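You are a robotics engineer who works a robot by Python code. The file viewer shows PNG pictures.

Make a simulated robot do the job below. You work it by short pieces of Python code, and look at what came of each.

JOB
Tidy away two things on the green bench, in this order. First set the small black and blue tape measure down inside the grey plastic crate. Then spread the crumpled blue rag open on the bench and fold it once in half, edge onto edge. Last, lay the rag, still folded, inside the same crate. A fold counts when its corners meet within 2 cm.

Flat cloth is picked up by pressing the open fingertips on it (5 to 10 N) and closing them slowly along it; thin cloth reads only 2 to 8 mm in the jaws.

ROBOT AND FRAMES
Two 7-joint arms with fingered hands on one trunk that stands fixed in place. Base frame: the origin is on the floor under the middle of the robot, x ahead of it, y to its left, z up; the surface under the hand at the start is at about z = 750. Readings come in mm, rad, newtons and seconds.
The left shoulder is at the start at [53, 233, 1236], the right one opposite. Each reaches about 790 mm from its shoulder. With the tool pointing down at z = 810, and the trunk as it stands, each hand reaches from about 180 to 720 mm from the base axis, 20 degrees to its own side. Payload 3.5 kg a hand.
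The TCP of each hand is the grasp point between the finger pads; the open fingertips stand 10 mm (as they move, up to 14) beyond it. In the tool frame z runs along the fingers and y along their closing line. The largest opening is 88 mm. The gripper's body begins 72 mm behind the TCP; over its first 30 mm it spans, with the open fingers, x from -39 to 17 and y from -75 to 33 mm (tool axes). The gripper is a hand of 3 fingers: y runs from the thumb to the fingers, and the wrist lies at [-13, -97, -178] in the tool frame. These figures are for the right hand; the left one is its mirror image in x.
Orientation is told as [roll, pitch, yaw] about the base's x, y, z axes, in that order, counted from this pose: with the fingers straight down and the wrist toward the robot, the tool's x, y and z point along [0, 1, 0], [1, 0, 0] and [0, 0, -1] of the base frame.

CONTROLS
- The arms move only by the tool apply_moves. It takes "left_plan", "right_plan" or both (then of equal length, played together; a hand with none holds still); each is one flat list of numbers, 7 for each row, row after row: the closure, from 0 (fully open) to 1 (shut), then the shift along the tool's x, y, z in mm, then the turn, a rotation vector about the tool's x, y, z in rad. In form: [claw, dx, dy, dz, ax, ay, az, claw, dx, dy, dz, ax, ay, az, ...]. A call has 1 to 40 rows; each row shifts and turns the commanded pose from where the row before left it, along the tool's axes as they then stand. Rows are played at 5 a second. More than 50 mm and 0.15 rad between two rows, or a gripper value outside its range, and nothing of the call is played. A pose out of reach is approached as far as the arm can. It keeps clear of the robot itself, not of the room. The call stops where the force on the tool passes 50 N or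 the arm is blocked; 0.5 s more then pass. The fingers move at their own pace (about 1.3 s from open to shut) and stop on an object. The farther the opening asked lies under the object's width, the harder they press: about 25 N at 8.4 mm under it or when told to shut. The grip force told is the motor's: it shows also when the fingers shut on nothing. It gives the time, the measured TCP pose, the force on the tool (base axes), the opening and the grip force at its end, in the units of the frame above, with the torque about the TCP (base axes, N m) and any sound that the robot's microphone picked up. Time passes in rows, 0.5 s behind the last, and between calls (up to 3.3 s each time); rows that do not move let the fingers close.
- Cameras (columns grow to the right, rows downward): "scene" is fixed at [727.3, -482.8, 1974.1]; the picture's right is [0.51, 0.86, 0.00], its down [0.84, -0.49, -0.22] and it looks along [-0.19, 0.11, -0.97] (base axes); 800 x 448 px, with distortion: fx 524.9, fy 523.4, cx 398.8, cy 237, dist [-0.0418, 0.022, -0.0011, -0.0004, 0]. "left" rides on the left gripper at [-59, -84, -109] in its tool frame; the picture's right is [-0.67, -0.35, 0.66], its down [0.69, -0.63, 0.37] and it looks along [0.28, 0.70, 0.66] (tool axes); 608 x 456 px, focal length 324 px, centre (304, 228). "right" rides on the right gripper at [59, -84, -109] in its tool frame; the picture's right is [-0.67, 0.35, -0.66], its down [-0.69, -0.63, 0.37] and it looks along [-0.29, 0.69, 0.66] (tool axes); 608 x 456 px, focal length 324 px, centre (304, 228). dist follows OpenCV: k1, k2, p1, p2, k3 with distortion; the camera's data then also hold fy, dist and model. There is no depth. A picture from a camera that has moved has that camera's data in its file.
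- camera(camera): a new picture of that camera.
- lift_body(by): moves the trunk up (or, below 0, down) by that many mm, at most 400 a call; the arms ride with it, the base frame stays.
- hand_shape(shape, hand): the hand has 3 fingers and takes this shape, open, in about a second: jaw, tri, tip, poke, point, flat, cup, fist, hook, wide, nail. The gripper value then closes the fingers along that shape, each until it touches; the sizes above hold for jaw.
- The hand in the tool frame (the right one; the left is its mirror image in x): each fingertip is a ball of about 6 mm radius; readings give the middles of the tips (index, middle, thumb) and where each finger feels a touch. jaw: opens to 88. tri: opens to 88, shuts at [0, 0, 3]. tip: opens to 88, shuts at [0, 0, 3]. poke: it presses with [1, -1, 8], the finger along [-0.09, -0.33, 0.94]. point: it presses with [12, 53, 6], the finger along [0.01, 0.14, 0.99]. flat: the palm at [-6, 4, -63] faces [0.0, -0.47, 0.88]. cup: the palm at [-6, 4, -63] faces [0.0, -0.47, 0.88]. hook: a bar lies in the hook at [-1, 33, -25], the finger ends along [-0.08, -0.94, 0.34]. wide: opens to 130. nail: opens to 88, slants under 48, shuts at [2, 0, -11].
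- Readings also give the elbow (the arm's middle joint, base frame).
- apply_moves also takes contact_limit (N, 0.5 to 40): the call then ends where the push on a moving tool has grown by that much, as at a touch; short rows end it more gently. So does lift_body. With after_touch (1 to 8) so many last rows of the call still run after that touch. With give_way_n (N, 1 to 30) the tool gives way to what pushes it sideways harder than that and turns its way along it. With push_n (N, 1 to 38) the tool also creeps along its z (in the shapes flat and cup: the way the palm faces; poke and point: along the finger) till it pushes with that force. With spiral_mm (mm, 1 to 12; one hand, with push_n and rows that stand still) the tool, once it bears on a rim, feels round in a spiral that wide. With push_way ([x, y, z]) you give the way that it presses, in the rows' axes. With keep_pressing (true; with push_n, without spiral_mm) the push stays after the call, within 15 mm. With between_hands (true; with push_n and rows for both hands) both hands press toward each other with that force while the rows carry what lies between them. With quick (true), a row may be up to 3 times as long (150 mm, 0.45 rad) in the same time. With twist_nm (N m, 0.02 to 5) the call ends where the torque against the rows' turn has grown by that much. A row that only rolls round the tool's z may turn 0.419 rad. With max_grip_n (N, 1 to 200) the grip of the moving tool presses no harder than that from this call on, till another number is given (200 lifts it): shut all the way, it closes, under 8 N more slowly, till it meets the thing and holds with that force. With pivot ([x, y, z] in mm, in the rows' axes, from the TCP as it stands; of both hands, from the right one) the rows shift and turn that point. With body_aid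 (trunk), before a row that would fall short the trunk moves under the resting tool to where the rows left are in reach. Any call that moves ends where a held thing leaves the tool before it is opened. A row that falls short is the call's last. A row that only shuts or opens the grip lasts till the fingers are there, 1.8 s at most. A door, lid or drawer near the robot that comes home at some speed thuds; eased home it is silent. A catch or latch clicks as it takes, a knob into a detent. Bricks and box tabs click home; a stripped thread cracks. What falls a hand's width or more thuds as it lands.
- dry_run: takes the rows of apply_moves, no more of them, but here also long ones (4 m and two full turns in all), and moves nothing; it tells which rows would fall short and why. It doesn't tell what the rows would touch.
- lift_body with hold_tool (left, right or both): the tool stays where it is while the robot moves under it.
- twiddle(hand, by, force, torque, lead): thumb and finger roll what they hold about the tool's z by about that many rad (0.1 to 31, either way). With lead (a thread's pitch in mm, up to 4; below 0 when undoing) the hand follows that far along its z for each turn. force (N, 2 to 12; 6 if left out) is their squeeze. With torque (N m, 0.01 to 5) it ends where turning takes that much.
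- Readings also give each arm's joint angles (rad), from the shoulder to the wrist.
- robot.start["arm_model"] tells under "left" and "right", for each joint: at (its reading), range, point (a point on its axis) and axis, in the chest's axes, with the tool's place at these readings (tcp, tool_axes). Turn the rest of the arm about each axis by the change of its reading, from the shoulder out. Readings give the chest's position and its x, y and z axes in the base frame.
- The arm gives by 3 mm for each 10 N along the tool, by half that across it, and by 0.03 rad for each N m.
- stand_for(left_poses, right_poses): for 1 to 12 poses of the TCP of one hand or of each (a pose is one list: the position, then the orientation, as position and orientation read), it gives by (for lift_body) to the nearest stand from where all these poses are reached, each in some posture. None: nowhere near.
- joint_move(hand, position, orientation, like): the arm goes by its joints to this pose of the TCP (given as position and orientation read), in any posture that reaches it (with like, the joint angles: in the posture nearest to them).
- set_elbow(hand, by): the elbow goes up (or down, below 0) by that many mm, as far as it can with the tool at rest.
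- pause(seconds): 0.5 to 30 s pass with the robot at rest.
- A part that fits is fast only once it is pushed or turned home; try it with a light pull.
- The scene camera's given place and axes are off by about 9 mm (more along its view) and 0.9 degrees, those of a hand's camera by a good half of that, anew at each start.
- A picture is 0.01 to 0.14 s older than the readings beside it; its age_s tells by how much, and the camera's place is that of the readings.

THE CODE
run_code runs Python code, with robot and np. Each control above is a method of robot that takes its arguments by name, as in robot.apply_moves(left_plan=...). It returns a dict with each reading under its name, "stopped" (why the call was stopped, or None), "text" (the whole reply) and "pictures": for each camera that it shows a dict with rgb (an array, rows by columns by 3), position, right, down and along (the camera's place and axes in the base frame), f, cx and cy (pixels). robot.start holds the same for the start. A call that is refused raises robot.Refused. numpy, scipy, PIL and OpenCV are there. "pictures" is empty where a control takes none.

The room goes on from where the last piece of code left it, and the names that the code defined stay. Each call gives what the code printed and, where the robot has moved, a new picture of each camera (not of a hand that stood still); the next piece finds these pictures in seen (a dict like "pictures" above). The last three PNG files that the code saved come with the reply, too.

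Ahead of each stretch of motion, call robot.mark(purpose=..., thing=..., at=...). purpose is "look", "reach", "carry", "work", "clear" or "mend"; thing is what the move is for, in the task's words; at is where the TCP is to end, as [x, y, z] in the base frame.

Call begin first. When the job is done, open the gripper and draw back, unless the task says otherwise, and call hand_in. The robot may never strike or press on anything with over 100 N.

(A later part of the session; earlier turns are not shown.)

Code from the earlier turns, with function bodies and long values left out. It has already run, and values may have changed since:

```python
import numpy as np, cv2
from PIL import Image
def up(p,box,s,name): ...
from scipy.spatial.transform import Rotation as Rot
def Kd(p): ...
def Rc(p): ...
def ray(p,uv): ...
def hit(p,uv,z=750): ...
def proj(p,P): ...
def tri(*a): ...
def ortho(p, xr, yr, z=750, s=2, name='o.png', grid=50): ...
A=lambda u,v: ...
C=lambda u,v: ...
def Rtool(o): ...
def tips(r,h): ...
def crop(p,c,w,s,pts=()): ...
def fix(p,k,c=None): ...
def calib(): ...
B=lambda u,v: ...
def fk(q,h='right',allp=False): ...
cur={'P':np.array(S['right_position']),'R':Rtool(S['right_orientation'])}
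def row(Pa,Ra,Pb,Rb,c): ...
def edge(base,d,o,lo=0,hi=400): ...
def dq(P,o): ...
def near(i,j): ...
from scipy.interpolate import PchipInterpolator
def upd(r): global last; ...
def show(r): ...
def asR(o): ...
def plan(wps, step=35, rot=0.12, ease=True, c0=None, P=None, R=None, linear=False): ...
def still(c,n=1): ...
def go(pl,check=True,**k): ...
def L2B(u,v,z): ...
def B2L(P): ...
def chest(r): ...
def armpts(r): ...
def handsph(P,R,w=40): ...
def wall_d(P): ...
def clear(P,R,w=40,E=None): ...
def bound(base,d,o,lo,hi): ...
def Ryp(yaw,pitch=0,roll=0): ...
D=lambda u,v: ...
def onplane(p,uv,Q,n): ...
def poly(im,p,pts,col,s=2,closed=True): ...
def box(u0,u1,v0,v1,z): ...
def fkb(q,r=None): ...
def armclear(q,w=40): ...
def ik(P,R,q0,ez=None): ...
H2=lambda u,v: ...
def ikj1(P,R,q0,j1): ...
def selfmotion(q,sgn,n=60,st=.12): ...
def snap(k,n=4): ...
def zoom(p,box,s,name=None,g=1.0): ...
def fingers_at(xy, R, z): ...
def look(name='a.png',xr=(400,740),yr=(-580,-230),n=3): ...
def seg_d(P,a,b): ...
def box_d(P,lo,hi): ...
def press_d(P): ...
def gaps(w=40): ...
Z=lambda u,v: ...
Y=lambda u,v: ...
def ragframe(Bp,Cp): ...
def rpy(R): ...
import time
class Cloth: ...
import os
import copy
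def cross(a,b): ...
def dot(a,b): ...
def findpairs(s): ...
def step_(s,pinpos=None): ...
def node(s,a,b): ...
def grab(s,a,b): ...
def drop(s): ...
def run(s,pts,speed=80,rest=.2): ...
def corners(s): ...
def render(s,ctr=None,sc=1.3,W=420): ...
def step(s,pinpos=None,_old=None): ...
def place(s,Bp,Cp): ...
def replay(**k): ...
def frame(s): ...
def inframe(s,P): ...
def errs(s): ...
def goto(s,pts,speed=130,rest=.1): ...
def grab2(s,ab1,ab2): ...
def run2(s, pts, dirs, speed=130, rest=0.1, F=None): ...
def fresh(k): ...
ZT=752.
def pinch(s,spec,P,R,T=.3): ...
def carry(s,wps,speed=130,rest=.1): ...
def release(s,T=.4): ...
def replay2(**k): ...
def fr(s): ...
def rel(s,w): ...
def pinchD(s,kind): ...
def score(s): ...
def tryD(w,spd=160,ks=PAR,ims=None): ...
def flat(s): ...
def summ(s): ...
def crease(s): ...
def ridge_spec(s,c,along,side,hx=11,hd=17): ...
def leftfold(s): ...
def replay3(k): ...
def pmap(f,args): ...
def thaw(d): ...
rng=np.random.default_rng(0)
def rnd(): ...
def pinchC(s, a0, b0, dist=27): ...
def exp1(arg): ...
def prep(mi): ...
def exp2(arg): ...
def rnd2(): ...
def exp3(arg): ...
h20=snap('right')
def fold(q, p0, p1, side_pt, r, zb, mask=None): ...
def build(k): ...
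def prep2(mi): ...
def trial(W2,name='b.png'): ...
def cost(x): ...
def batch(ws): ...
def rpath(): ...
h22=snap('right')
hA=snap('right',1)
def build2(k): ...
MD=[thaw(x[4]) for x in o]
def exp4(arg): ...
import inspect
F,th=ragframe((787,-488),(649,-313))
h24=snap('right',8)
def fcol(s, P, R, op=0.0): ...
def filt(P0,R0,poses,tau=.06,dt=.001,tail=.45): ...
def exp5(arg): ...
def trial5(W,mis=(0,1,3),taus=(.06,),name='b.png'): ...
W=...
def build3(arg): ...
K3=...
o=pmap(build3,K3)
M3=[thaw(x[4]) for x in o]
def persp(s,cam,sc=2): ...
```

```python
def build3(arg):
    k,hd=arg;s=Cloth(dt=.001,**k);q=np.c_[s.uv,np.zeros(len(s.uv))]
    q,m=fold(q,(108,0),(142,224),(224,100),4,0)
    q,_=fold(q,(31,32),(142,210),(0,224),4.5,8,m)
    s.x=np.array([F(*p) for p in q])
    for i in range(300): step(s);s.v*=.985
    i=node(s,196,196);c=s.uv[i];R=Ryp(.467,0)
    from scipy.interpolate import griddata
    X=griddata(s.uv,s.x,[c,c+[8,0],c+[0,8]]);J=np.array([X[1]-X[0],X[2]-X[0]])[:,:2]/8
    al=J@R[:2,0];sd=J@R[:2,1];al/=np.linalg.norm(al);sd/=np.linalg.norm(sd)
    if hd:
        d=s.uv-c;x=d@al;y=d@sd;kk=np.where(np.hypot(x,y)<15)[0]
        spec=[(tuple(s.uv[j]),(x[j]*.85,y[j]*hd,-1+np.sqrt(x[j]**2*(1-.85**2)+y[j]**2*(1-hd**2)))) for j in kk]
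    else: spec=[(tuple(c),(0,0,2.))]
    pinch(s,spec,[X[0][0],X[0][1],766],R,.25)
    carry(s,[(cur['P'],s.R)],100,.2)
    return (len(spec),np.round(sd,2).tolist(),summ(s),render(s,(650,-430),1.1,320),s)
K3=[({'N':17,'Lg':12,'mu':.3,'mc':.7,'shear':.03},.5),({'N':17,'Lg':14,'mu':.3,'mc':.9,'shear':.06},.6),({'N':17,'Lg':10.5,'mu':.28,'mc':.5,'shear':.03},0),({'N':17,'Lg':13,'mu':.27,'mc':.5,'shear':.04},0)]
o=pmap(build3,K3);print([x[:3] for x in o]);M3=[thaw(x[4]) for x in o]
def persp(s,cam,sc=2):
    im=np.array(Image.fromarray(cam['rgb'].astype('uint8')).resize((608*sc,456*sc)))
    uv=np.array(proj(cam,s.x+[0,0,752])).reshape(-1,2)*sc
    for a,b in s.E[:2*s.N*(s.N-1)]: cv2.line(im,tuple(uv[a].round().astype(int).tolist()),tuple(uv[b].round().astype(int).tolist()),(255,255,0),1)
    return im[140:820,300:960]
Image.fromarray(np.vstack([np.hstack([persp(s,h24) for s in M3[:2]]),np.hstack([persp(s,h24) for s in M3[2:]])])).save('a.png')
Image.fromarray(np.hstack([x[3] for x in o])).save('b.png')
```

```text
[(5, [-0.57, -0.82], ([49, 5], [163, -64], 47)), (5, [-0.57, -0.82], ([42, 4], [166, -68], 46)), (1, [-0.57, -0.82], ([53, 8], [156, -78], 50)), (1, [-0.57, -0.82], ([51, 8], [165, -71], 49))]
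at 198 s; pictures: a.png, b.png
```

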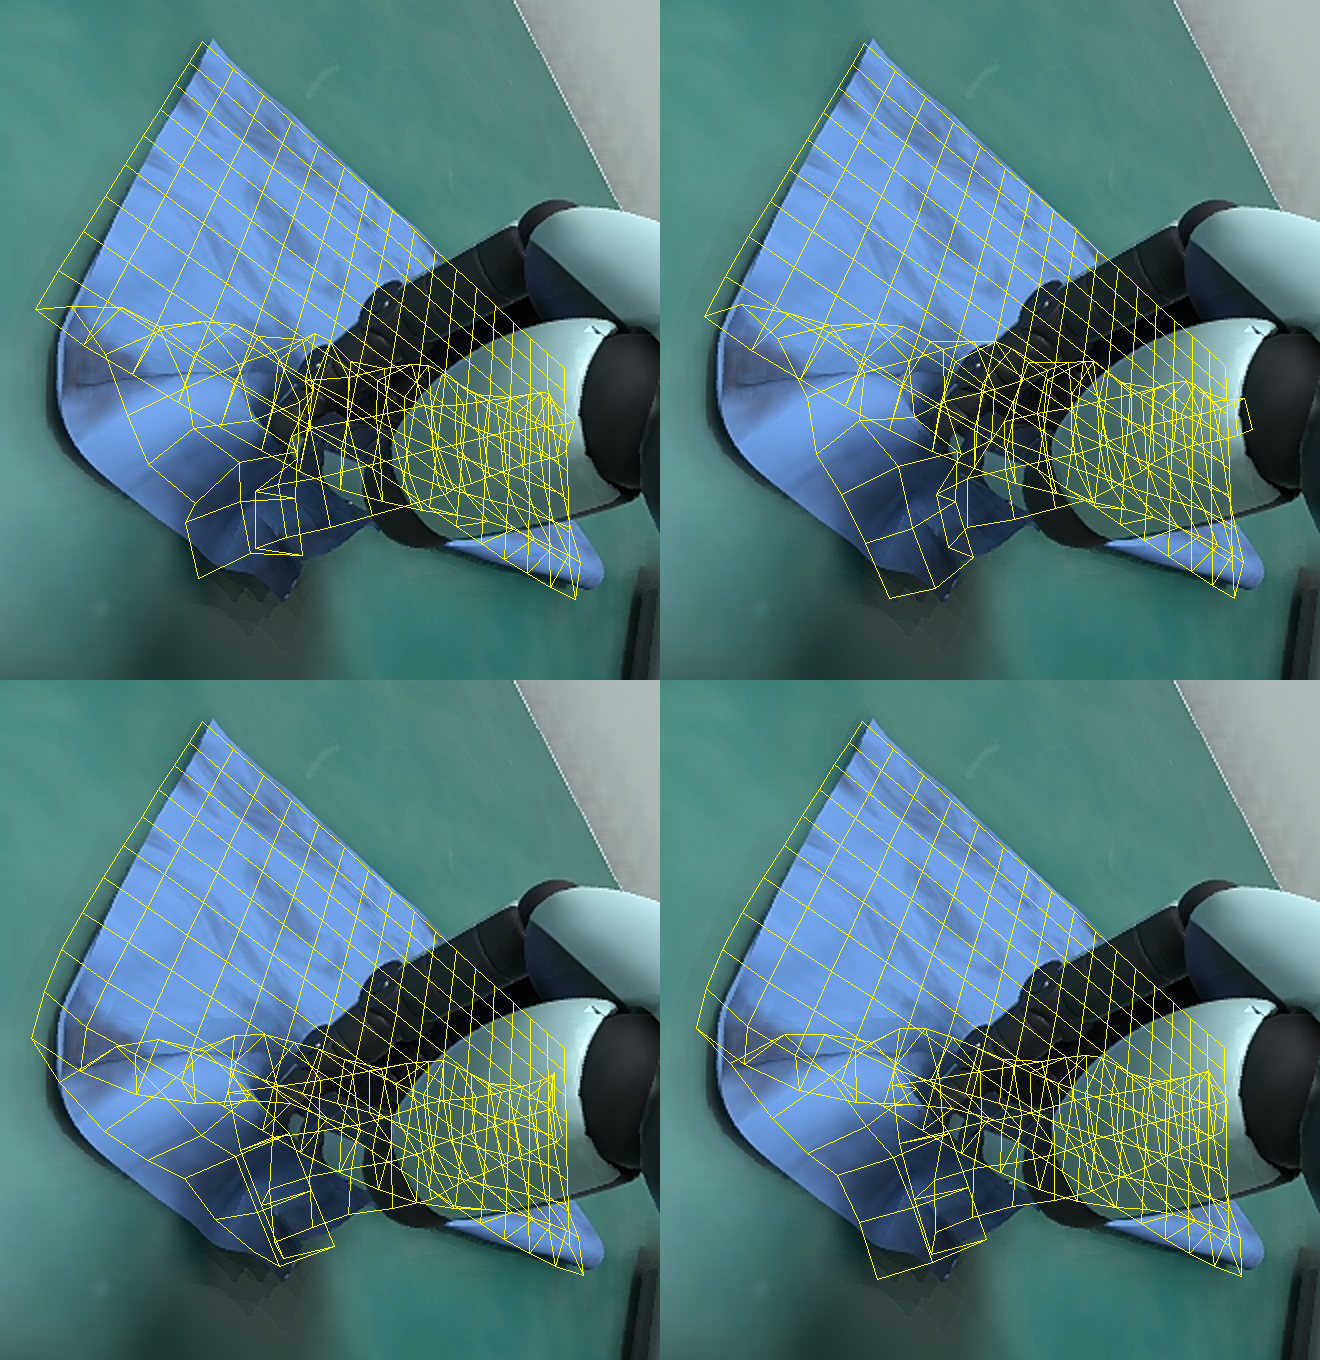

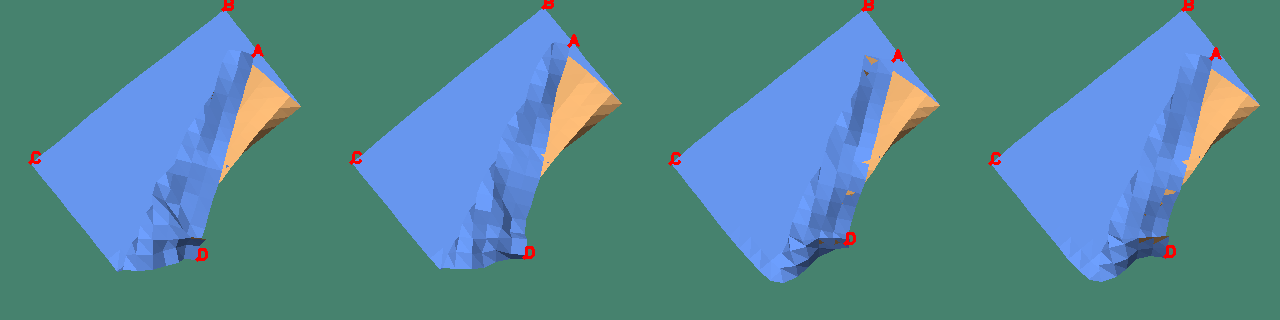

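```python
s24=snap('scene',10)
ortho(s24,(620,800),(-570,-390),z=755,s=6,name='a.png',grid=50)
im=np.array(Image.open('a.png')).astype(float);im=np.clip((im-[70,90,120])*2.0,0,255).astype('uint8');Image.fromarray(im).save('a.png')
print(type(hA),type(h22))
ims=[]
for h in (h20,h22,hA):
    try: ims.append(np.array(h['rgb']).astype('uint8'))
    except Exception as e: print(e)
Image.fromarray(np.hstack(ims)).save('b.png')
l24=snap('left',3);Image.fromarray(l24['rgb'].astype('uint8')).save('c.png')
```

```text
<class 'dict'> <class 'dict'>
at 198 s; pictures: a.png, b.png, c.png
```

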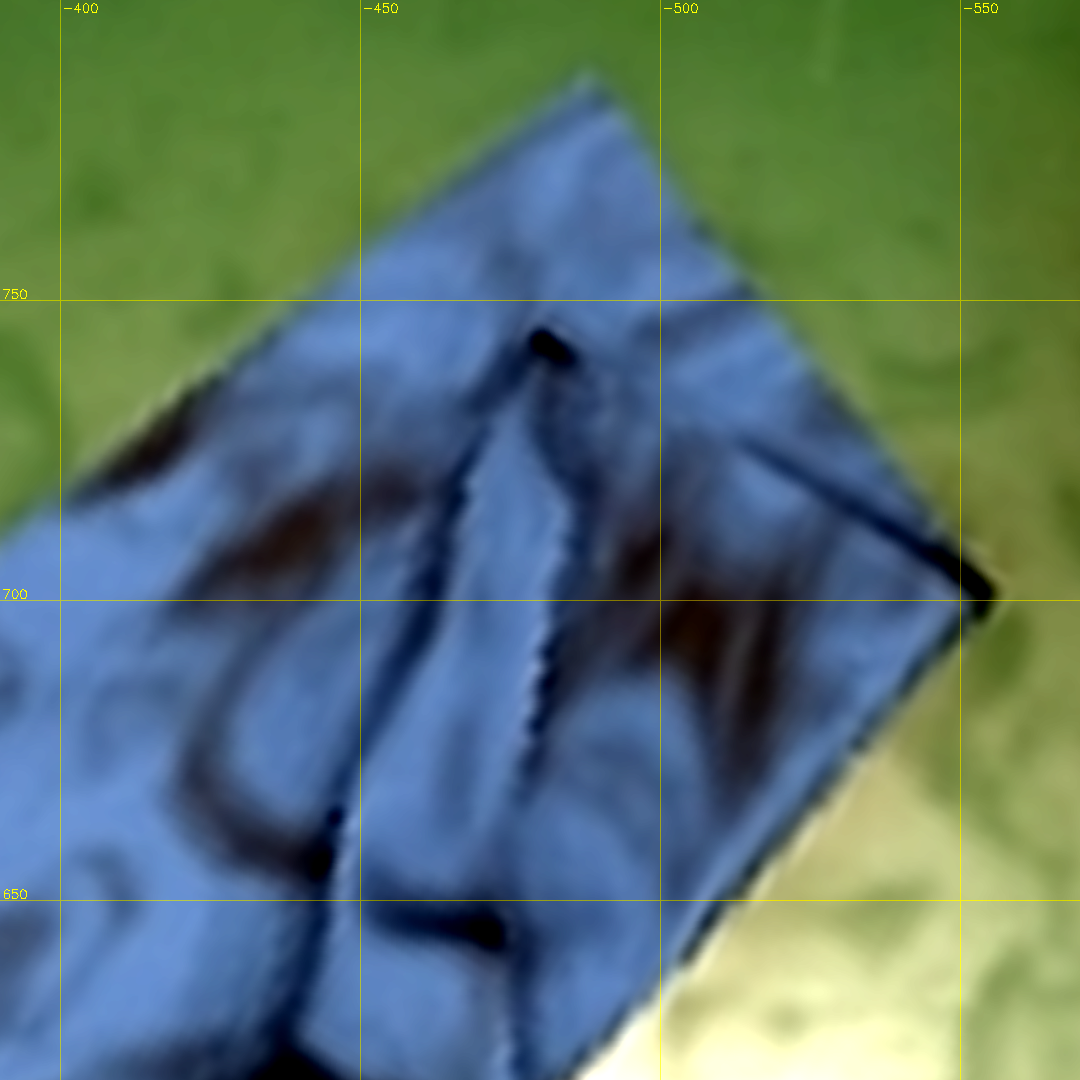

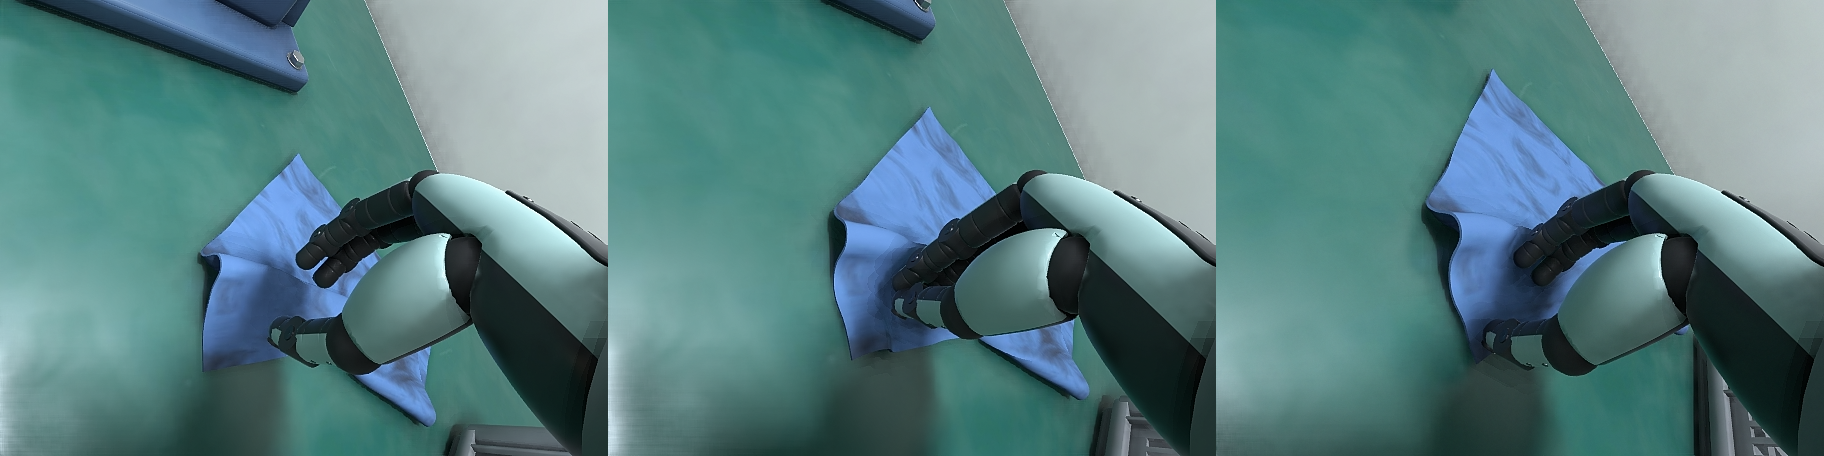

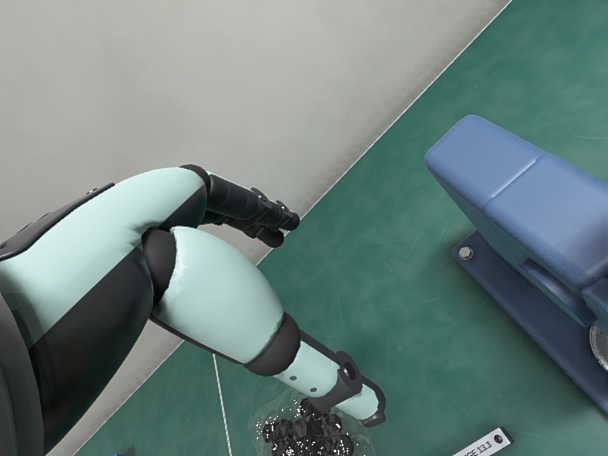

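```python
def mkposes(x):
    x=np.array(x);w=x[:15].reshape(3,5);n=int(np.clip(round(x[15]),2,8))
    p0=np.array([136,161,781,-.2,0.]);Q=np.vstack([p0,w]);Q[:,2]=np.maximum(Q[:,2],772);Q[:,3]=np.clip(Q[:,3],-.6,1.1);Q[:,4]=np.clip(Q[:,4],-.4,.9)
    Y=PchipInterpolator([0,1,2,3],Q)(np.linspace(0,3,n+1)[1:])
    return [(F(a,b,z),Ryp(th+y,p)) for a,b,z,y,p in Y]
def mirr(s):
    X=s.x.reshape(s.N,s.N,3);k=s.N//3
    return float(np.linalg.norm((X[:k]-X[::-1][:k])[...,:2],axis=2).mean())
def exp6(arg):
    mi,x,pic=arg;s=copy.deepcopy(M3[mi]);poses=mkposes(x);PP,RR=filt(s.P,s.R,poses,.06,s.dt,.3)
    for k,(p,r_) in enumerate(zip(PP,RR)):
        xx=p-[0,0,ZT]+s.loc@r_.T;xx[:,2]=np.maximum(xx[:,2],0);step(s,xx)
        if k%2: fcol(s,p,r_)
    im1=render(s,(690,-430),.85,260) if pic else None;s.pin=None;s.fac();dirv=np.array([np.cos(th+.6)*.7,np.sin(th+.6)*.7,.7])
    for k in range(520):
        step(s)
        if k%2 and k<420: fcol(s,p+dirv*max(0,k-160)*.18,r_,min(12,k*.08))
        if k<120: s.v*=.96
    e=summ(s);c=.5*(min(np.hypot(*e[0]),70)+min(np.hypot(*e[1]),70))+mirr(s)
    return (round(c,1),e,np.vstack([im1,render(s,(690,-430),.85,260)]) if pic else None)
x0=np.array([105,150,815,0,.1, 55,158,828,.3,.35, 20,198,778,.6,.55, 3.4]);sg0=np.array([15,15,12,.15,.15, 18,18,14,.2,.2, 9,7,6,.25,.2, 1.2])
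ES={'m':x0.copy(),'s':sg0.copy(),'log':[]}
def gen(ES,pop=12,mis=(0,2,3)):
    Z=rng.standard_normal((pop//2,len(x0)));X=ES['m']+np.r_[Z,-Z]*ES['s']
    o=pmap(exp6,[(mi,x,False) for x in X for mi in mis]);c=np.array([r[0] if r else 150 for r in o]).reshape(pop,-1);cm=c.mean(1)
    ES['log']+=[(float(a),b.tolist(),x) for a,b,x in zip(cm,c,X)];k=np.argsort(cm)[:4];w=np.array([.4,.3,.18,.12]);m=w@X[k]
    ES['s']=np.sqrt(.8*ES['s']**2+.2*(w@(X[k]-ES['m'])**2));ES['m']=m;print(np.sort(cm).round(),c[k[0]],np.round(m,2).tolist())
t=time.time();gen(ES);gen(ES);print(time.time()-t)
```

```text
[ 30.  52.  57.  71.  73.  78.  85.  91.  94.  97.  99. 101.] [27.8 49.8 13.3] [116.11, 154.25, 820.3, 0.05, 0.12, 52.59, 148.26, 823.74, 0.38, 0.32, 20.31, 202.09, 774.16, 0.31, 0.51, 3.8]
[13. 37. 49. 51. 64. 66. 78. 80. 84. 95. 95. 98.] [15.3 15.   7.4] [128.12, 139.42, 817.06, 0.12, 0.11, 43.97, 139.86, 815.93, 0.37, 0.24, 21.92, 206.77, 771.39, 0.01, 0.56, 3.89]
321.1294913291931
at 198 s; pictures: none, as the robot has not moved
```

```python
t=time.time();gen(ES,mis=(0,1,2));gen(ES,mis=(1,2,3));print(time.time()-t)
for a,b,x in sorted(ES['log'],key=lambda t:t[0])[:8]: print(round(a),b,np.round(x,2).tolist())
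```

```text
[30. 34. 39. 47. 47. 50. 50. 57. 60. 75. 77. 90.] [14.5 20.8 53.5] [132.63, 144.97, 809.57, 0.1, 0.04, 34.66, 140.18, 819.17, 0.47, 0.27, 19.19, 203.59, 767.17, 0.05, 0.41, 3.37]
[18. 32. 49. 53. 58. 60. 64. 65. 68. 77. 79. 79.] [34.  17.2  3.7] [138.39, 145.75, 811.51, 0.01, 0.05, 31.68, 133.31, 819.3, 0.38, 0.26, 23.75, 203.46, 765.75, -0.06, 0.29, 3.39]
283.63147497177124
13 [15.3, 15.0, 7.4] [137.37, 134.94, 814.96, 0.41, 0.17, 50.04, 139.98, 821.73, 0.5, 0.34, 17.81, 204.31, 776.54, -0.04, 0.7, 4.2]
18 [34.0, 17.2, 3.7] [140.9, 147.97, 812.46, -0.01, 0.11, 42.63, 132.39, 822.18, 0.44, 0.14, 15.97, 201.79, 768.41, -0.14, 0.38, 3.85]
30 [14.5, 20.8, 53.5] [158.34, 126.22, 798.47, 0.04, 0.12, 47.0, 141.32, 830.83, 0.55, 0.23, 18.09, 204.05, 769.0, -0.06, 0.25, 3.41]
30 [27.8, 49.8, 13.3] [96.87, 170.46, 821.56, 0.15, 0.05, 68.47, 145.65, 818.54, 0.42, 0.23, 26.9, 214.74, 767.88, 0.41, 0.77, 3.23]
32 [12.5, 60.8, 21.9] [138.21, 144.52, 809.63, -0.08, 0.02, 15.83, 126.86, 817.06, 0.24, 0.39, 38.21, 206.89, 760.58, -0.03, 0.1, 3.0]
34 [10.8, 84.5, 7.7] [127.43, 153.39, 808.79, 0.01, 0.0, 5.45, 140.69, 800.76, 0.39, 0.16, 18.94, 204.69, 766.98, 0.1, 0.55, 3.33]
37 [32.1, 58.7, 21.1] [104.89, 148.44, 820.81, -0.13, 0.09, 26.6, 138.49, 808.05, 0.18, -0.0, 30.65, 206.3, 761.9, 0.15, 0.37, 3.03]
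39 [19.1, 77.3, 19.4] [85.36, 158.38, 834.89, 0.32, -0.07, 47.02, 145.76, 816.71, 0.48, 0.38, 27.15, 201.2, 764.56, 0.32, 0.52, 3.07]
at 198 s; pictures: none, as the robot has not moved
```

```python
t=time.time();gen(ES,mis=(0,2,3));gen(ES,mis=(0,1,2));print(time.time()-t,ES['s'].round(2).tolist())
for a,b,x in sorted(ES['log'],key=lambda t:t[0])[:10]: print(round(a),b,np.round(x,2).tolist())
```

```text
[13. 29. 36. 42. 55. 56. 61. 65. 66. 76. 84. 89.] [34.7  3.5  1.6] [132.27, 138.65, 815.84, -0.07, 0.09, 40.01, 140.29, 823.1, 0.42, 0.38, 14.65, 205.44, 768.25, -0.3, 0.37, 3.62]
[33. 38. 39. 47. 48. 51. 60. 61. 63. 64. 85. 85.] [77.  19.7  3.2] [137.68, 140.26, 817.76, -0.13, 0.1, 35.52, 138.75, 813.19, 0.35, 0.28, 10.07, 199.34, 766.6, -0.15, 0.27, 2.96]
257.73288226127625 [20.07, 12.55, 9.29, 0.13, 0.12, 15.17, 11.82, 13.62, 0.2, 0.17, 9.43, 7.77, 6.34, 0.26, 0.19, 0.85]
13 [15.3, 15.0, 7.4] [137.37, 134.94, 814.96, 0.41, 0.17, 50.04, 139.98, 821.73, 0.5, 0.34, 17.81, 204.31, 776.54, -0.04, 0.7, 4.2]
13 [34.7, 3.5, 1.6] [152.12, 140.0, 814.97, -0.05, 0.26, 39.21, 135.31, 835.85, 0.08, 0.36, 12.15, 207.92, 767.11, -0.36, 0.23, 3.21]
18 [34.0, 17.2, 3.7] [140.9, 147.97, 812.46, -0.01, 0.11, 42.63, 132.39, 822.18, 0.44, 0.14, 15.97, 201.79, 768.41, -0.14, 0.38, 3.85]
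29 [17.1, 62.0, 9.3] [86.96, 148.2, 821.65, -0.03, -0.09, 51.68, 145.56, 814.07, 0.91, 0.45, 17.11, 207.4, 775.34, -0.54, 0.58, 3.87]
30 [14.5, 20.8, 53.5] [158.34, 126.22, 798.47, 0.04, 0.12, 47.0, 141.32, 830.83, 0.55, 0.23, 18.09, 204.05, 769.0, -0.06, 0.25, 3.41]
30 [27.8, 49.8, 13.3] [96.87, 170.46, 821.56, 0.15, 0.05, 68.47, 145.65, 818.54, 0.42, 0.23, 26.9, 214.74, 767.88, 0.41, 0.77, 3.23]
32 [12.5, 60.8, 21.9] [138.21, 144.52, 809.63, -0.08, 0.02, 15.83, 126.86, 817.06, 0.24, 0.39, 38.21, 206.89, 760.58, -0.03, 0.1, 3.0]
33 [77.0, 19.7, 3.2] [153.92, 135.73, 823.96, -0.18, 0.17, 26.95, 141.96, 819.65, 0.35, 0.29, 13.33, 194.38, 773.37, -0.04, 0.28, 2.46]
34 [10.8, 84.5, 7.7] [127.43, 153.39, 808.79, 0.01, 0.0, 5.45, 140.69, 800.76, 0.39, 0.16, 18.94, 204.69, 766.98, 0.1, 0.55, 3.33]
36 [89.5, 17.0, 2.1] [143.15, 126.23, 807.36, -0.14, 0.07, 22.35, 132.72, 818.4, 0.38, 0.26, 18.31, 196.4, 761.84, 0.21, 0.36, 3.93]
at 198 s; pictures: none, as the robot has not moved
```

```python
XS=[[137,140,814,0,.1, 40,137,822,.3,.3, 16,204,772,.1,.45, n] for n in (3,4,6)]+[[125,140,814,0,.1, 30,137,812,.3,.3, 16,202,772,.3,.5, n] for n in (3,4,6)]
def trial6(XS,mis=(0,1,2,3)):
    o=pmap(exp6,[(mi,x,True) for x in XS for mi in mis]);n=len(mis)
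    for i in range(len(XS)): print(i,[x[:2] for x in o[n*i:n*i+n]])
    r_=[np.hstack([x[2][:,20:240] for x in o[n*i:n*i+n]]) for i in range(len(XS))]
    if len(r_)%2: r_.append(r_[0]*0)
    h=len(r_)//2;Image.fromarray(np.hstack([np.vstack(r_[:h]),np.vstack(r_[h:])])).save('b.png')
trial6(XS)
```

```text
0 [(np.float64(16.8), ([-3, 9], [1, 9], 5)), (np.float64(35.6), ([43, 14], [-3, 4], 11)), (np.float64(61.9), ([28, 3], [17, -59], 12)), (np.float64(7.5), ([0, 4], [1, 4], 2))]
1 [(np.float64(71.8), ([56, 6], [49, 5], 15)), (np.float64(49.7), ([43, 31], [-18, 2], 16)), (np.float64(61.0), ([28, 2], [17, -60], 11)), (np.float64(4.9), ([0, 3], [0, 2], 2))]
2 [(np.float64(64.0), ([48, 6], [40, 5], 14)), (np.float64(35.5), ([3, 15], [-25, -10], 15)), (np.float64(65.5), ([29, -2], [-1, -66], 14)), (np.float64(0.2), ([0, 0], [0, 0], 1))]
3 [(np.float64(10.8), ([0, 5], [-3, 5], 4)), (np.float64(83.7), ([69, 6], [56, 4], 16)), (np.float64(58.6), ([29, 0], [13, -57], 11)), (np.float64(17.7), ([28, 3], [0, 0], 4))]
4 [(np.float64(85.4), ([65, 11], [51, -39], 19)), (np.float64(35.7), ([42, 13], [-6, 2], 12)), (np.float64(61.2), ([30, -2], [5, -61], 12)), (np.float64(17.9), ([28, 2], [0, -1], 4))]
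5 [(np.float64(48.1), ([27, 4], [45, 0], 10)), (np.float64(60.6), ([58, 19], [-25, -7], 16)), (np.float64(59.8), ([29, -1], [4, -60], 12)), (np.float64(45.5), ([4, 2], [-7, -62], 12))]
at 198 s; pictures: b.png
```

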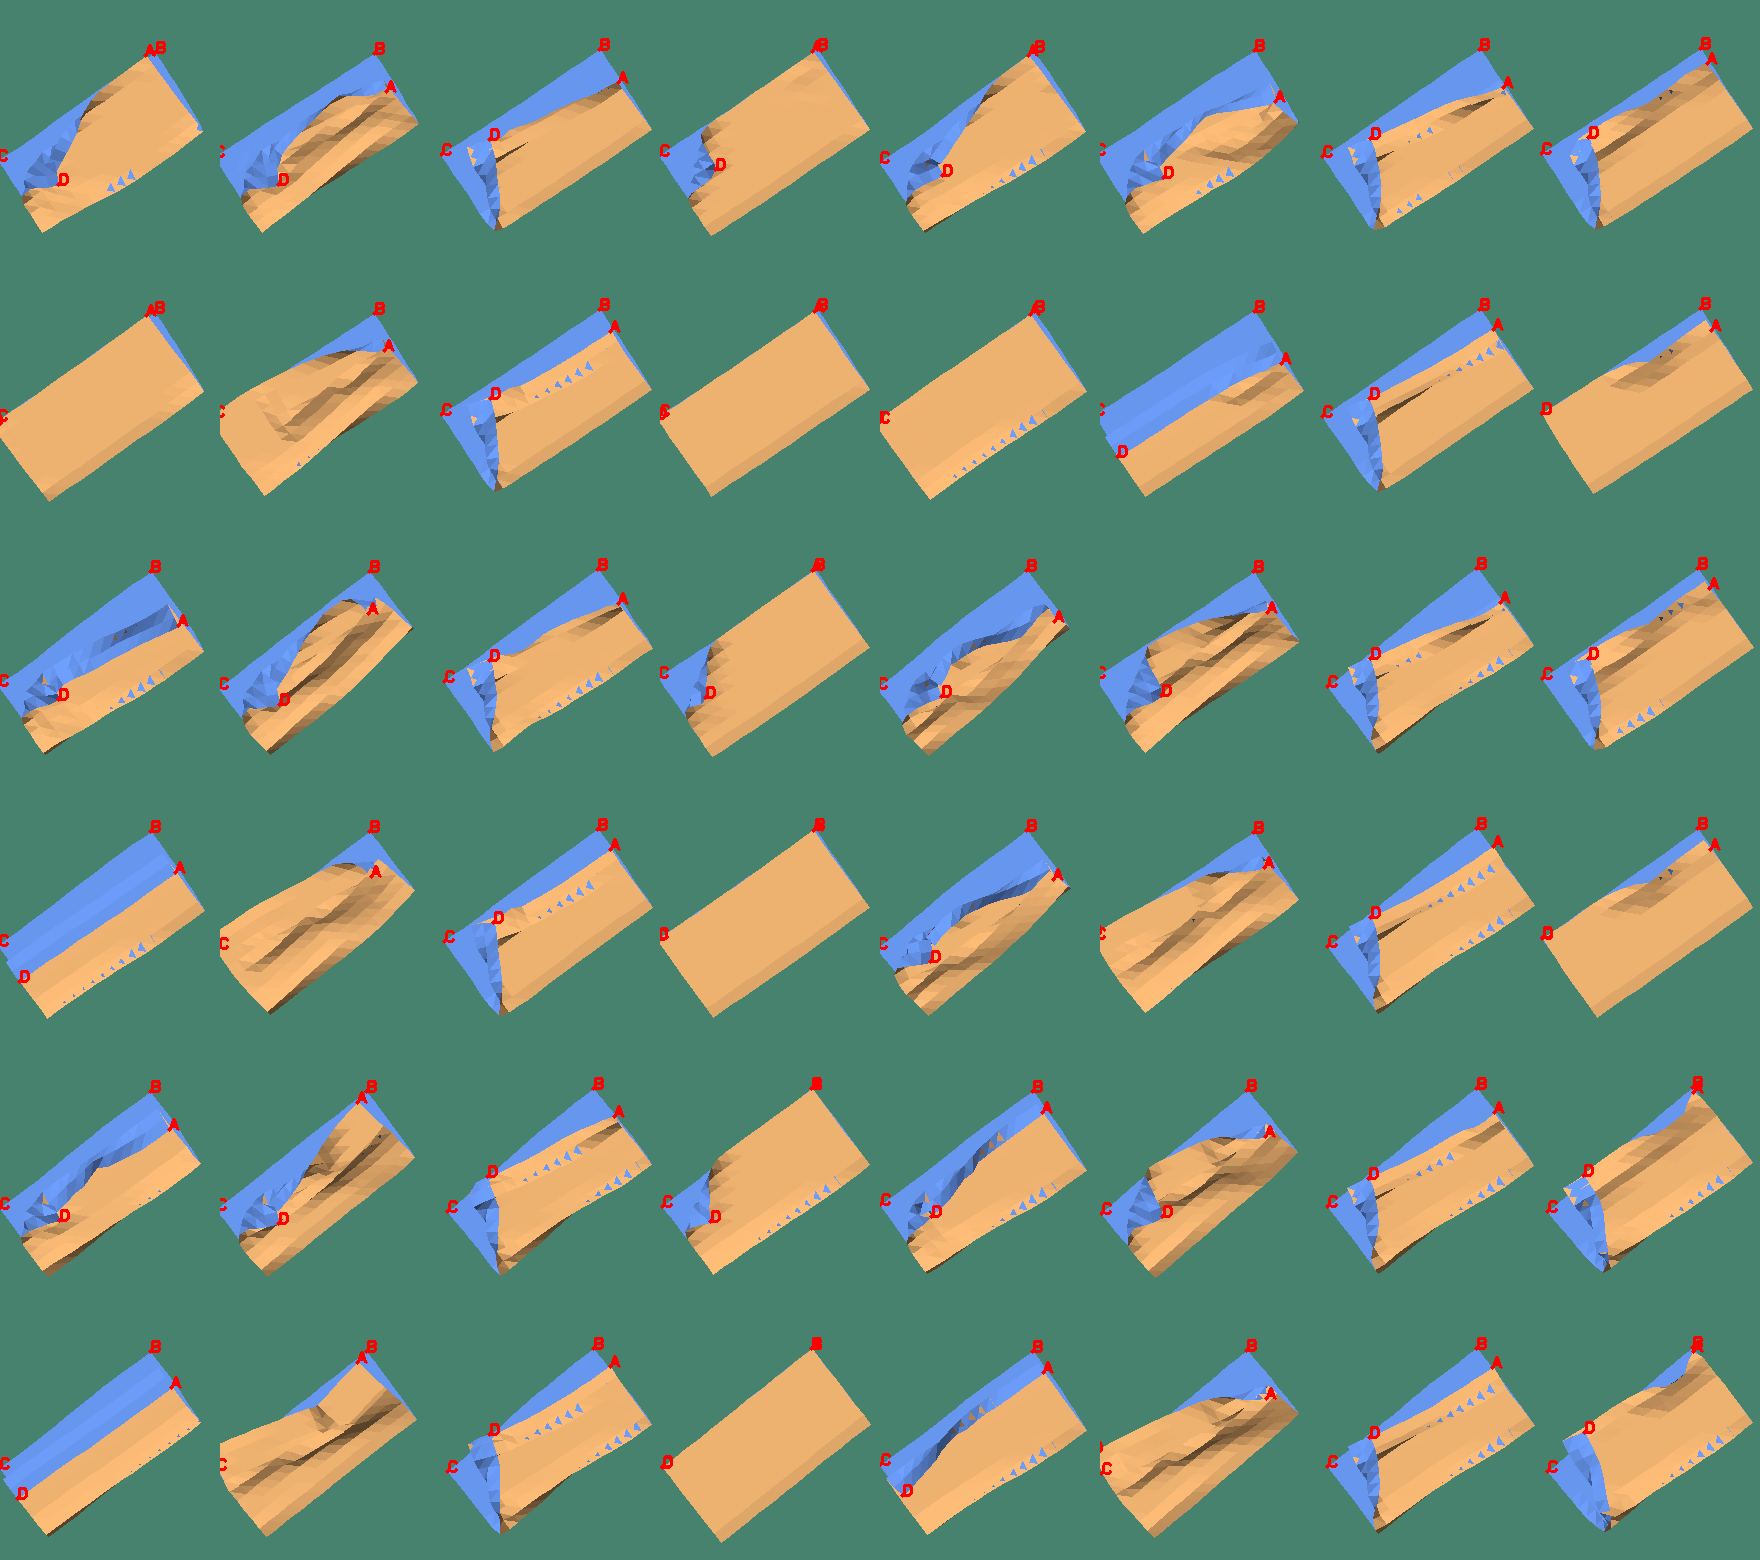

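```python
poses=[(F(a,b,z),Ryp(th+y,p)) for a,b,z,y,p in [(135,140,815,0,.1),(40,138,823,.28,.3),(19,202,775,.3,.45)]]
rows_=[];Pa,Ra=cur['P'],cur['R']
for Pb,Rb in poses: rows_+=row(Pa,Ra,Pb,Rb,1.);Pa,Ra=Pb,Rb
rows_=[float(x) for x in rows_];plan.poses=poses;print(gaps(10),np.round(np.array(rows_).reshape(-1,7),2))
assert min(gaps(10))>20
robot.mark(purpose='work',thing='blue rag',at=[float(x) for x in poses[-1][0]])
r=go(rows_,quick=True)
s25=look('a.png',(500,840),(-600,-260));h25=snap('right',4);Image.fromarray(h25['rgb'].astype('uint8')).resize((1216,912),Image.BICUBIC).save('b.png')
```

```text
[87, 131, 47] [[  1.  -20.2   6.3 -34.3   0.1  -0.   -0.2]
 [  1.   -2.   93.7 -17.4   0.2  -0.1  -0.3]
 [  1.   55.7  50.4  34.7   0.1  -0.   -0. ]]
t 199.3 stopped stopped in row 3 (right hand): the held thing left the tool; the commanded pose is now the measured one P [661.4, -387.5, 808.8] o [0.021, 0.334, 0.959] F [0.2, 1.1, 0.2] w 0.2 g 11.6 elbow [380.8, -458.1, 924.6]
   right joints allow a turn about the tool's z of: [2.793, -0.524]
   stopped in row 3 (right hand): the held thing left the tool; the commanded pose is now the measured one
at 205 s; pictures: scene, right, a.png, b.png
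```

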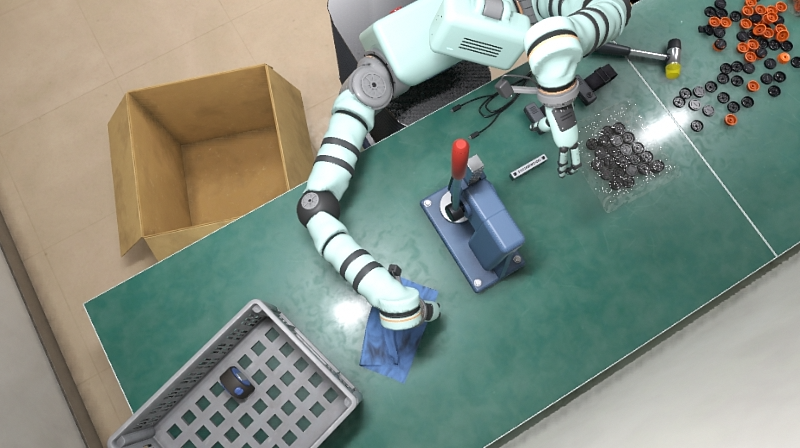

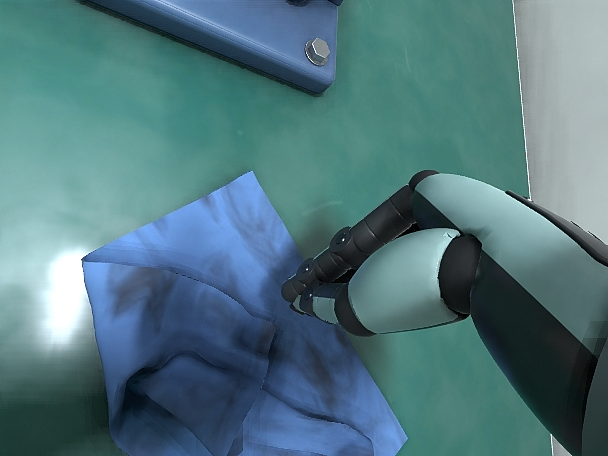

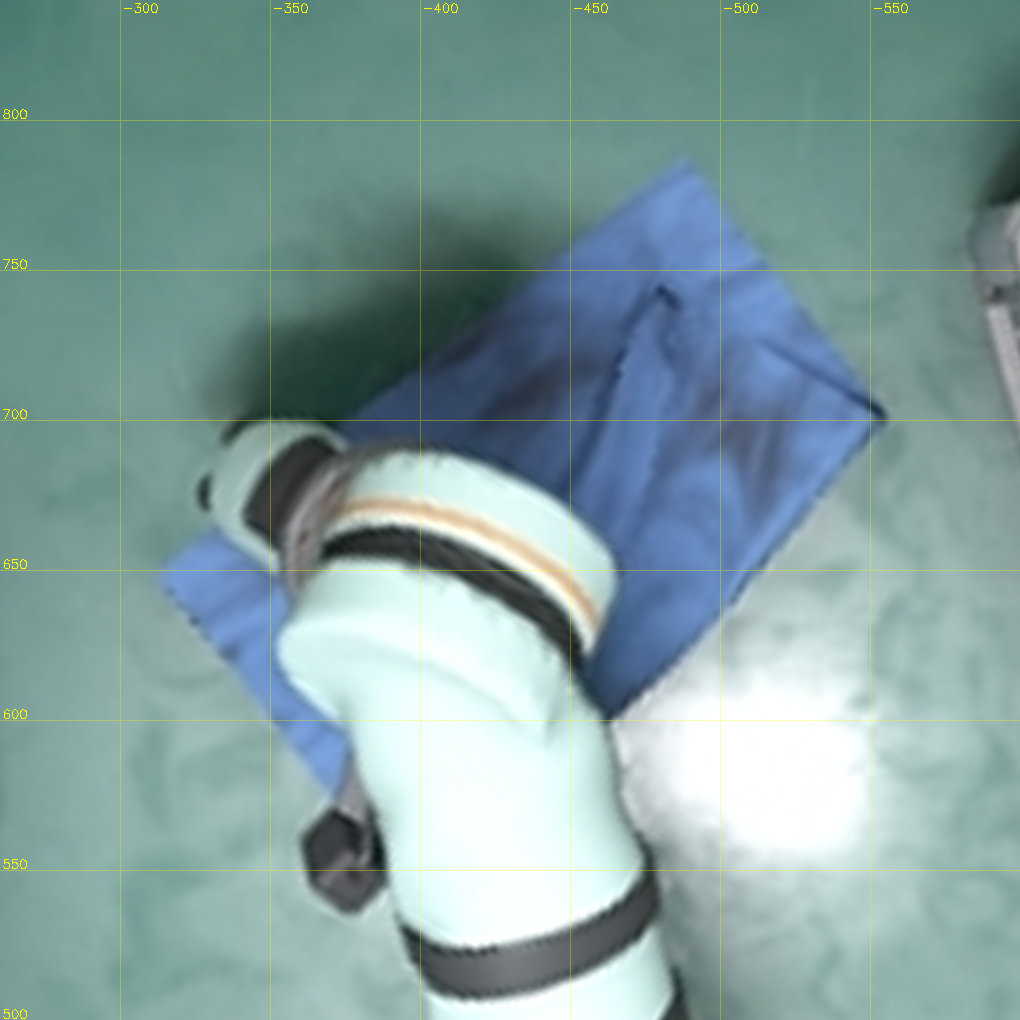

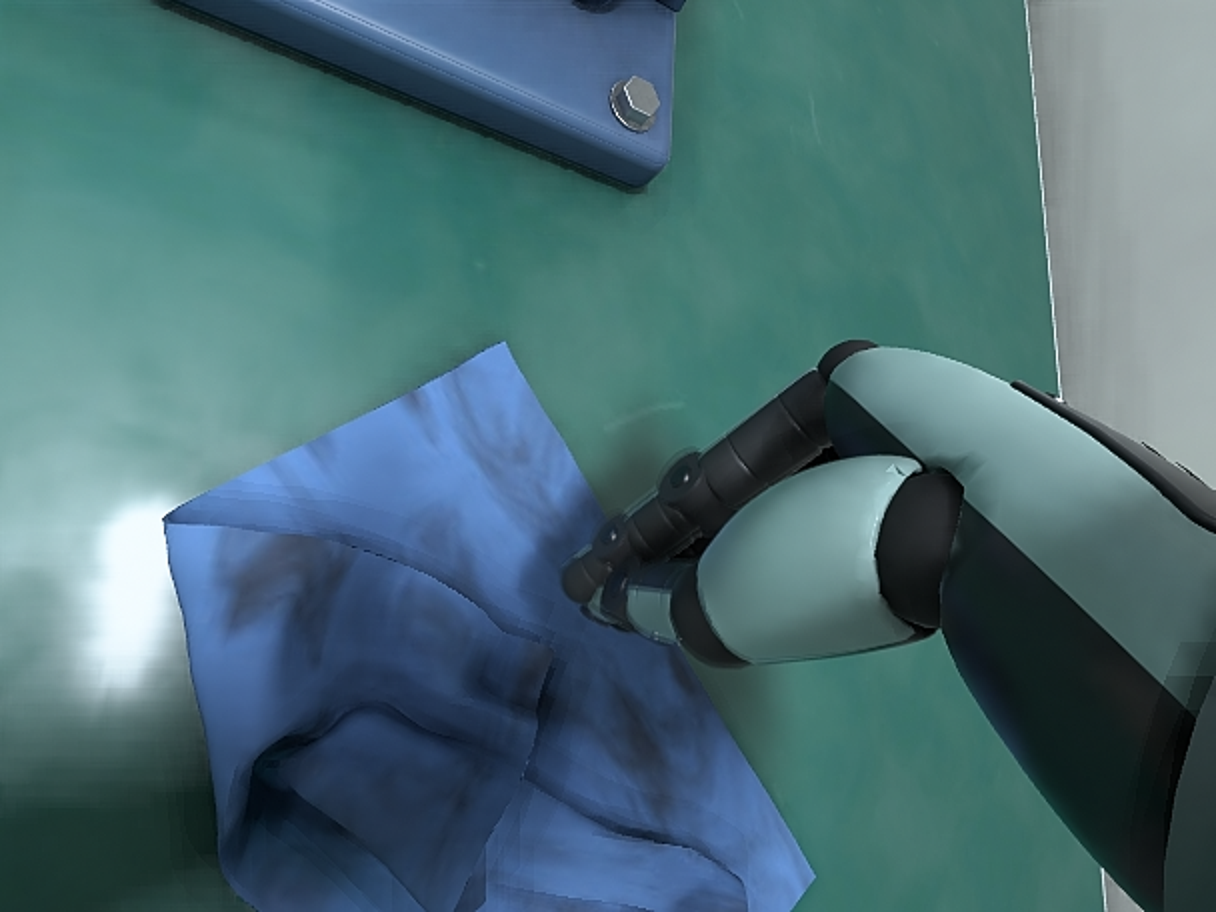

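```python
r=robot.camera(camera='right');print(r.keys());print(r['text'][:1500])
h25=snap('right',6)
def enh(im,g=.7,k=1.15): return np.clip((np.array(im,float)/255)**g*255*k,0,255).astype('uint8')
Image.fromarray(enh(h25['rgb'][150:456,60:440])).resize((1330,1071),Image.BICUBIC).save('b.png')
ortho(h25,(520,800),(-560,-290),z=756,s=4,name='a.png');Image.fromarray(enh(Image.open('a.png'))).save('a.png')
```

```text
dict_keys(['stopped', 'text', 'taken', 'pictures'])
taken
at 210 s; pictures: b.png, a.png
```

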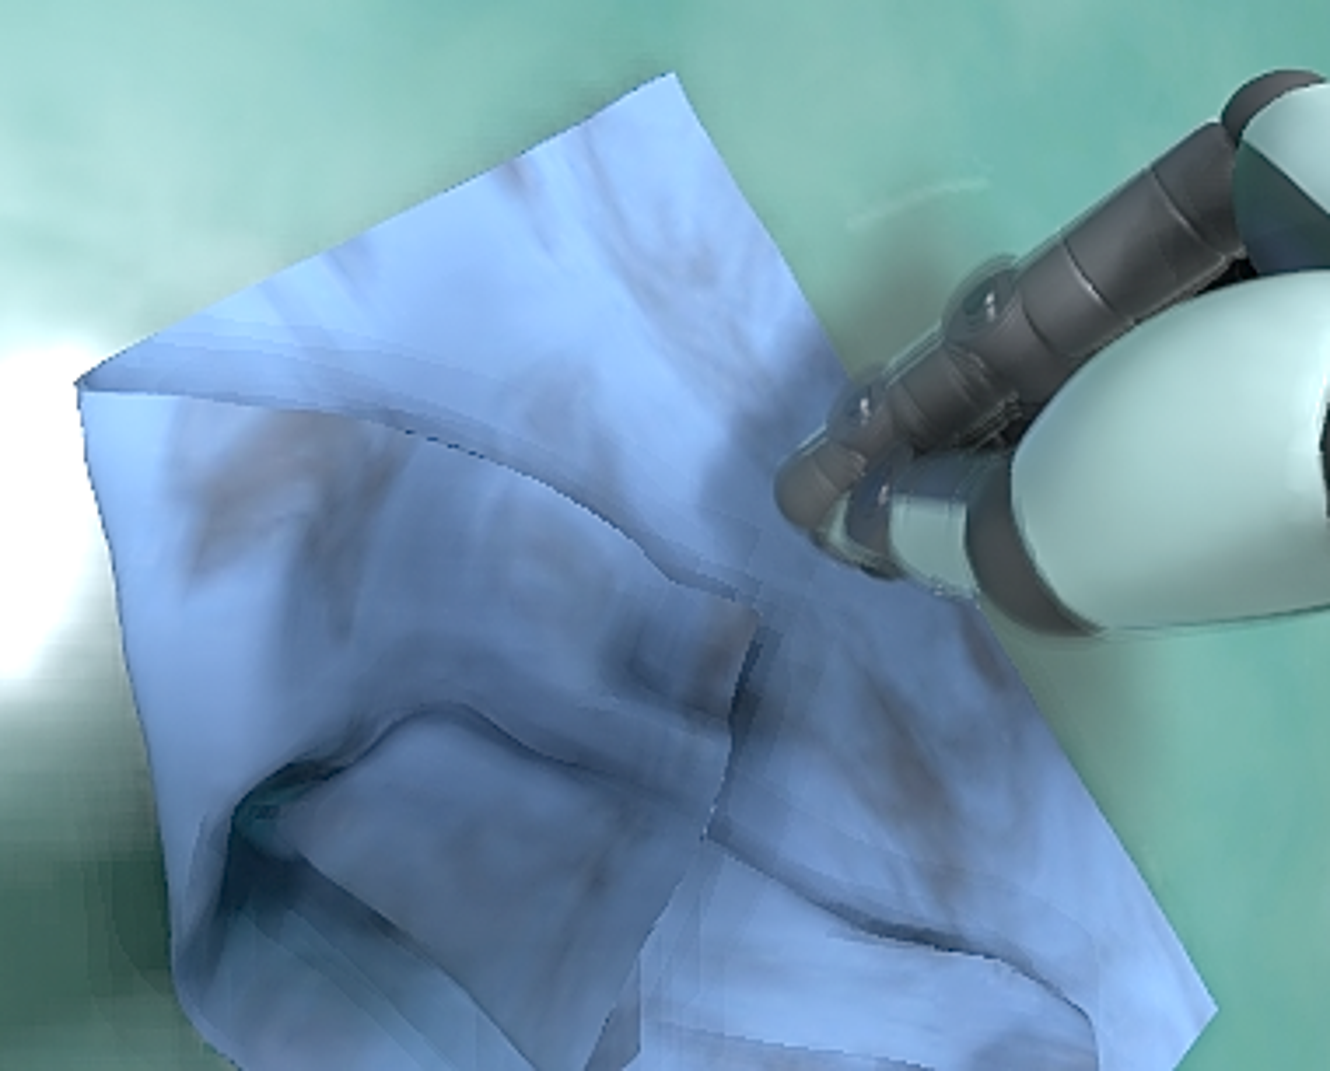

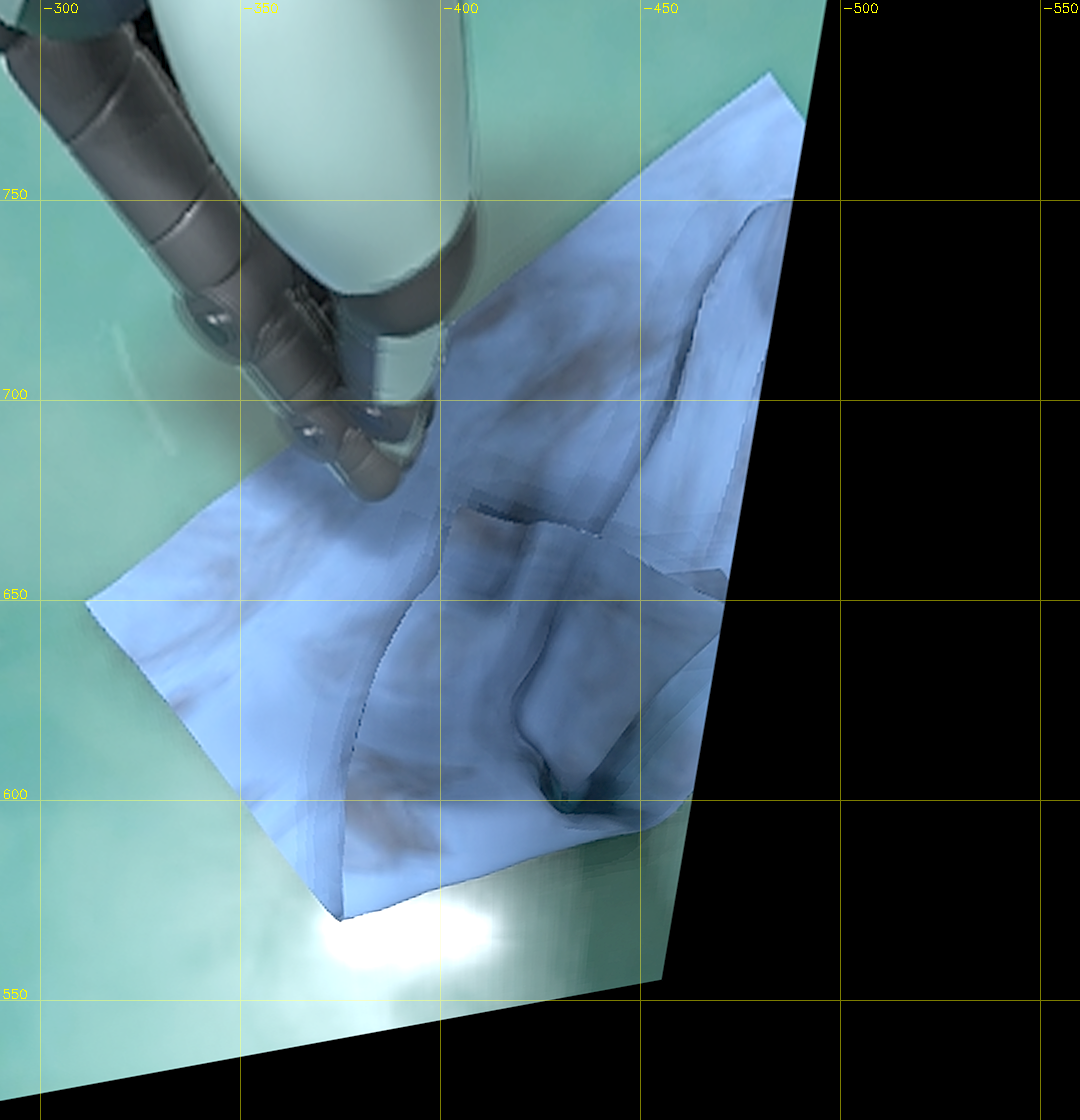

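```python
EXP=[(F(a,b,z),Ryp(th+y,p)) for a,b,z,y,p in [(135,140,815,0,.1),(40,138,823,.28,.3),(19,202,775,.3,.45)]]
obsL=np.array([(80,390),(230,398),(380,420),(520,468),(640,545),(680,580),(760,603)])/3.5+[60,150]
obsAD=np.array([(760,603),(735,690),(710,825),(645,950),(590,1065)])/3.5+[60,150]
def exp7(arg):
    mi,tr_=arg;s=copy.deepcopy((M3+MD)[mi]);PP,RR=filt(s.P,s.R,EXP,.06,s.dt,.3)
    for k,(p,r_) in enumerate(zip(PP,RR)):
        if k==tr_: s.pin=None;s.fac()
        if k<tr_:
            xx=p-[0,0,ZT]+s.loc@r_.T;xx[:,2]=np.maximum(xx[:,2],0);step(s,xx)
            if k%2: fcol(s,p,r_)
        else: step(s)
    for k in range(100): step(s);s.v*=.98
    uv=np.array(proj(h25,s.x[[-1]]+[0,0,752])).reshape(2)
    return (round(float(np.linalg.norm(uv-obsL[-1]))),inframe(s,s.x[-1]).round().tolist(),render(s,(670,-430),.85,260),s)
args=[(mi,t_) for mi in range(8) if mi not in(6,) for t_ in (290,340,390,440)]
o=pmap(exp7,args)
for a,x in zip(args,o): print(a,x[:2])
Image.fromarray(np.vstack([np.hstack([o[4*i+j][2] for i in range(7)]) for j in range(4)])).save('b.png');O7=o
```

```text
(0, 290) (345, [166.0, 195.0, 0.0])
(0, 340) (362, [172.0, 189.0, 0.0])
(0, 390) (18, [38.0, 152.0, 17.0])
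(0, 440) (114, [11.0, 202.0, 2.0])
(1, 290) (292, [146.0, 209.0, 0.0])
(1, 340) (264, [132.0, 216.0, 1.0])
(1, 390) (230, [112.0, 223.0, 8.0])
(1, 440) (194, [87.0, 229.0, 5.0])
(2, 290) (342, [164.0, 201.0, 0.0])
(2, 340) (330, [156.0, 209.0, 0.0])
(2, 390) (54, [62.0, 125.0, 8.0])
(2, 440) (59, [65.0, 125.0, 11.0])
(3, 290) (330, [159.0, 203.0, 0.0])
(3, 340) (337, [161.0, 202.0, 0.0])
(3, 390) (72, [71.0, 125.0, 19.0])
(3, 440) (96, [7.0, 188.0, 3.0])
(4, 290) (334, [172.0, 134.0, 0.0])
(4, 340) (269, [153.0, 135.0, 0.0])
(4, 390) (92, [81.0, 124.0, 19.0])
(4, 440) (39, [12.0, 144.0, 2.0])
(5, 290) (343, [163.0, 203.0, 0.0])
(5, 340) (102, [33.0, 199.0, 3.0])
(5, 390) (191, [58.0, 243.0, -0.0])
(5, 440) (39, [31.0, 161.0, 2.0])
(7, 290) (410, [186.0, 181.0, 0.0])
(7, 340) (107, [40.0, 201.0, 2.0])
(7, 390) (36, [39.0, 158.0, 3.0])
(7, 440) (37, [35.0, 159.0, 2.0])
at 210 s; pictures: b.png
```

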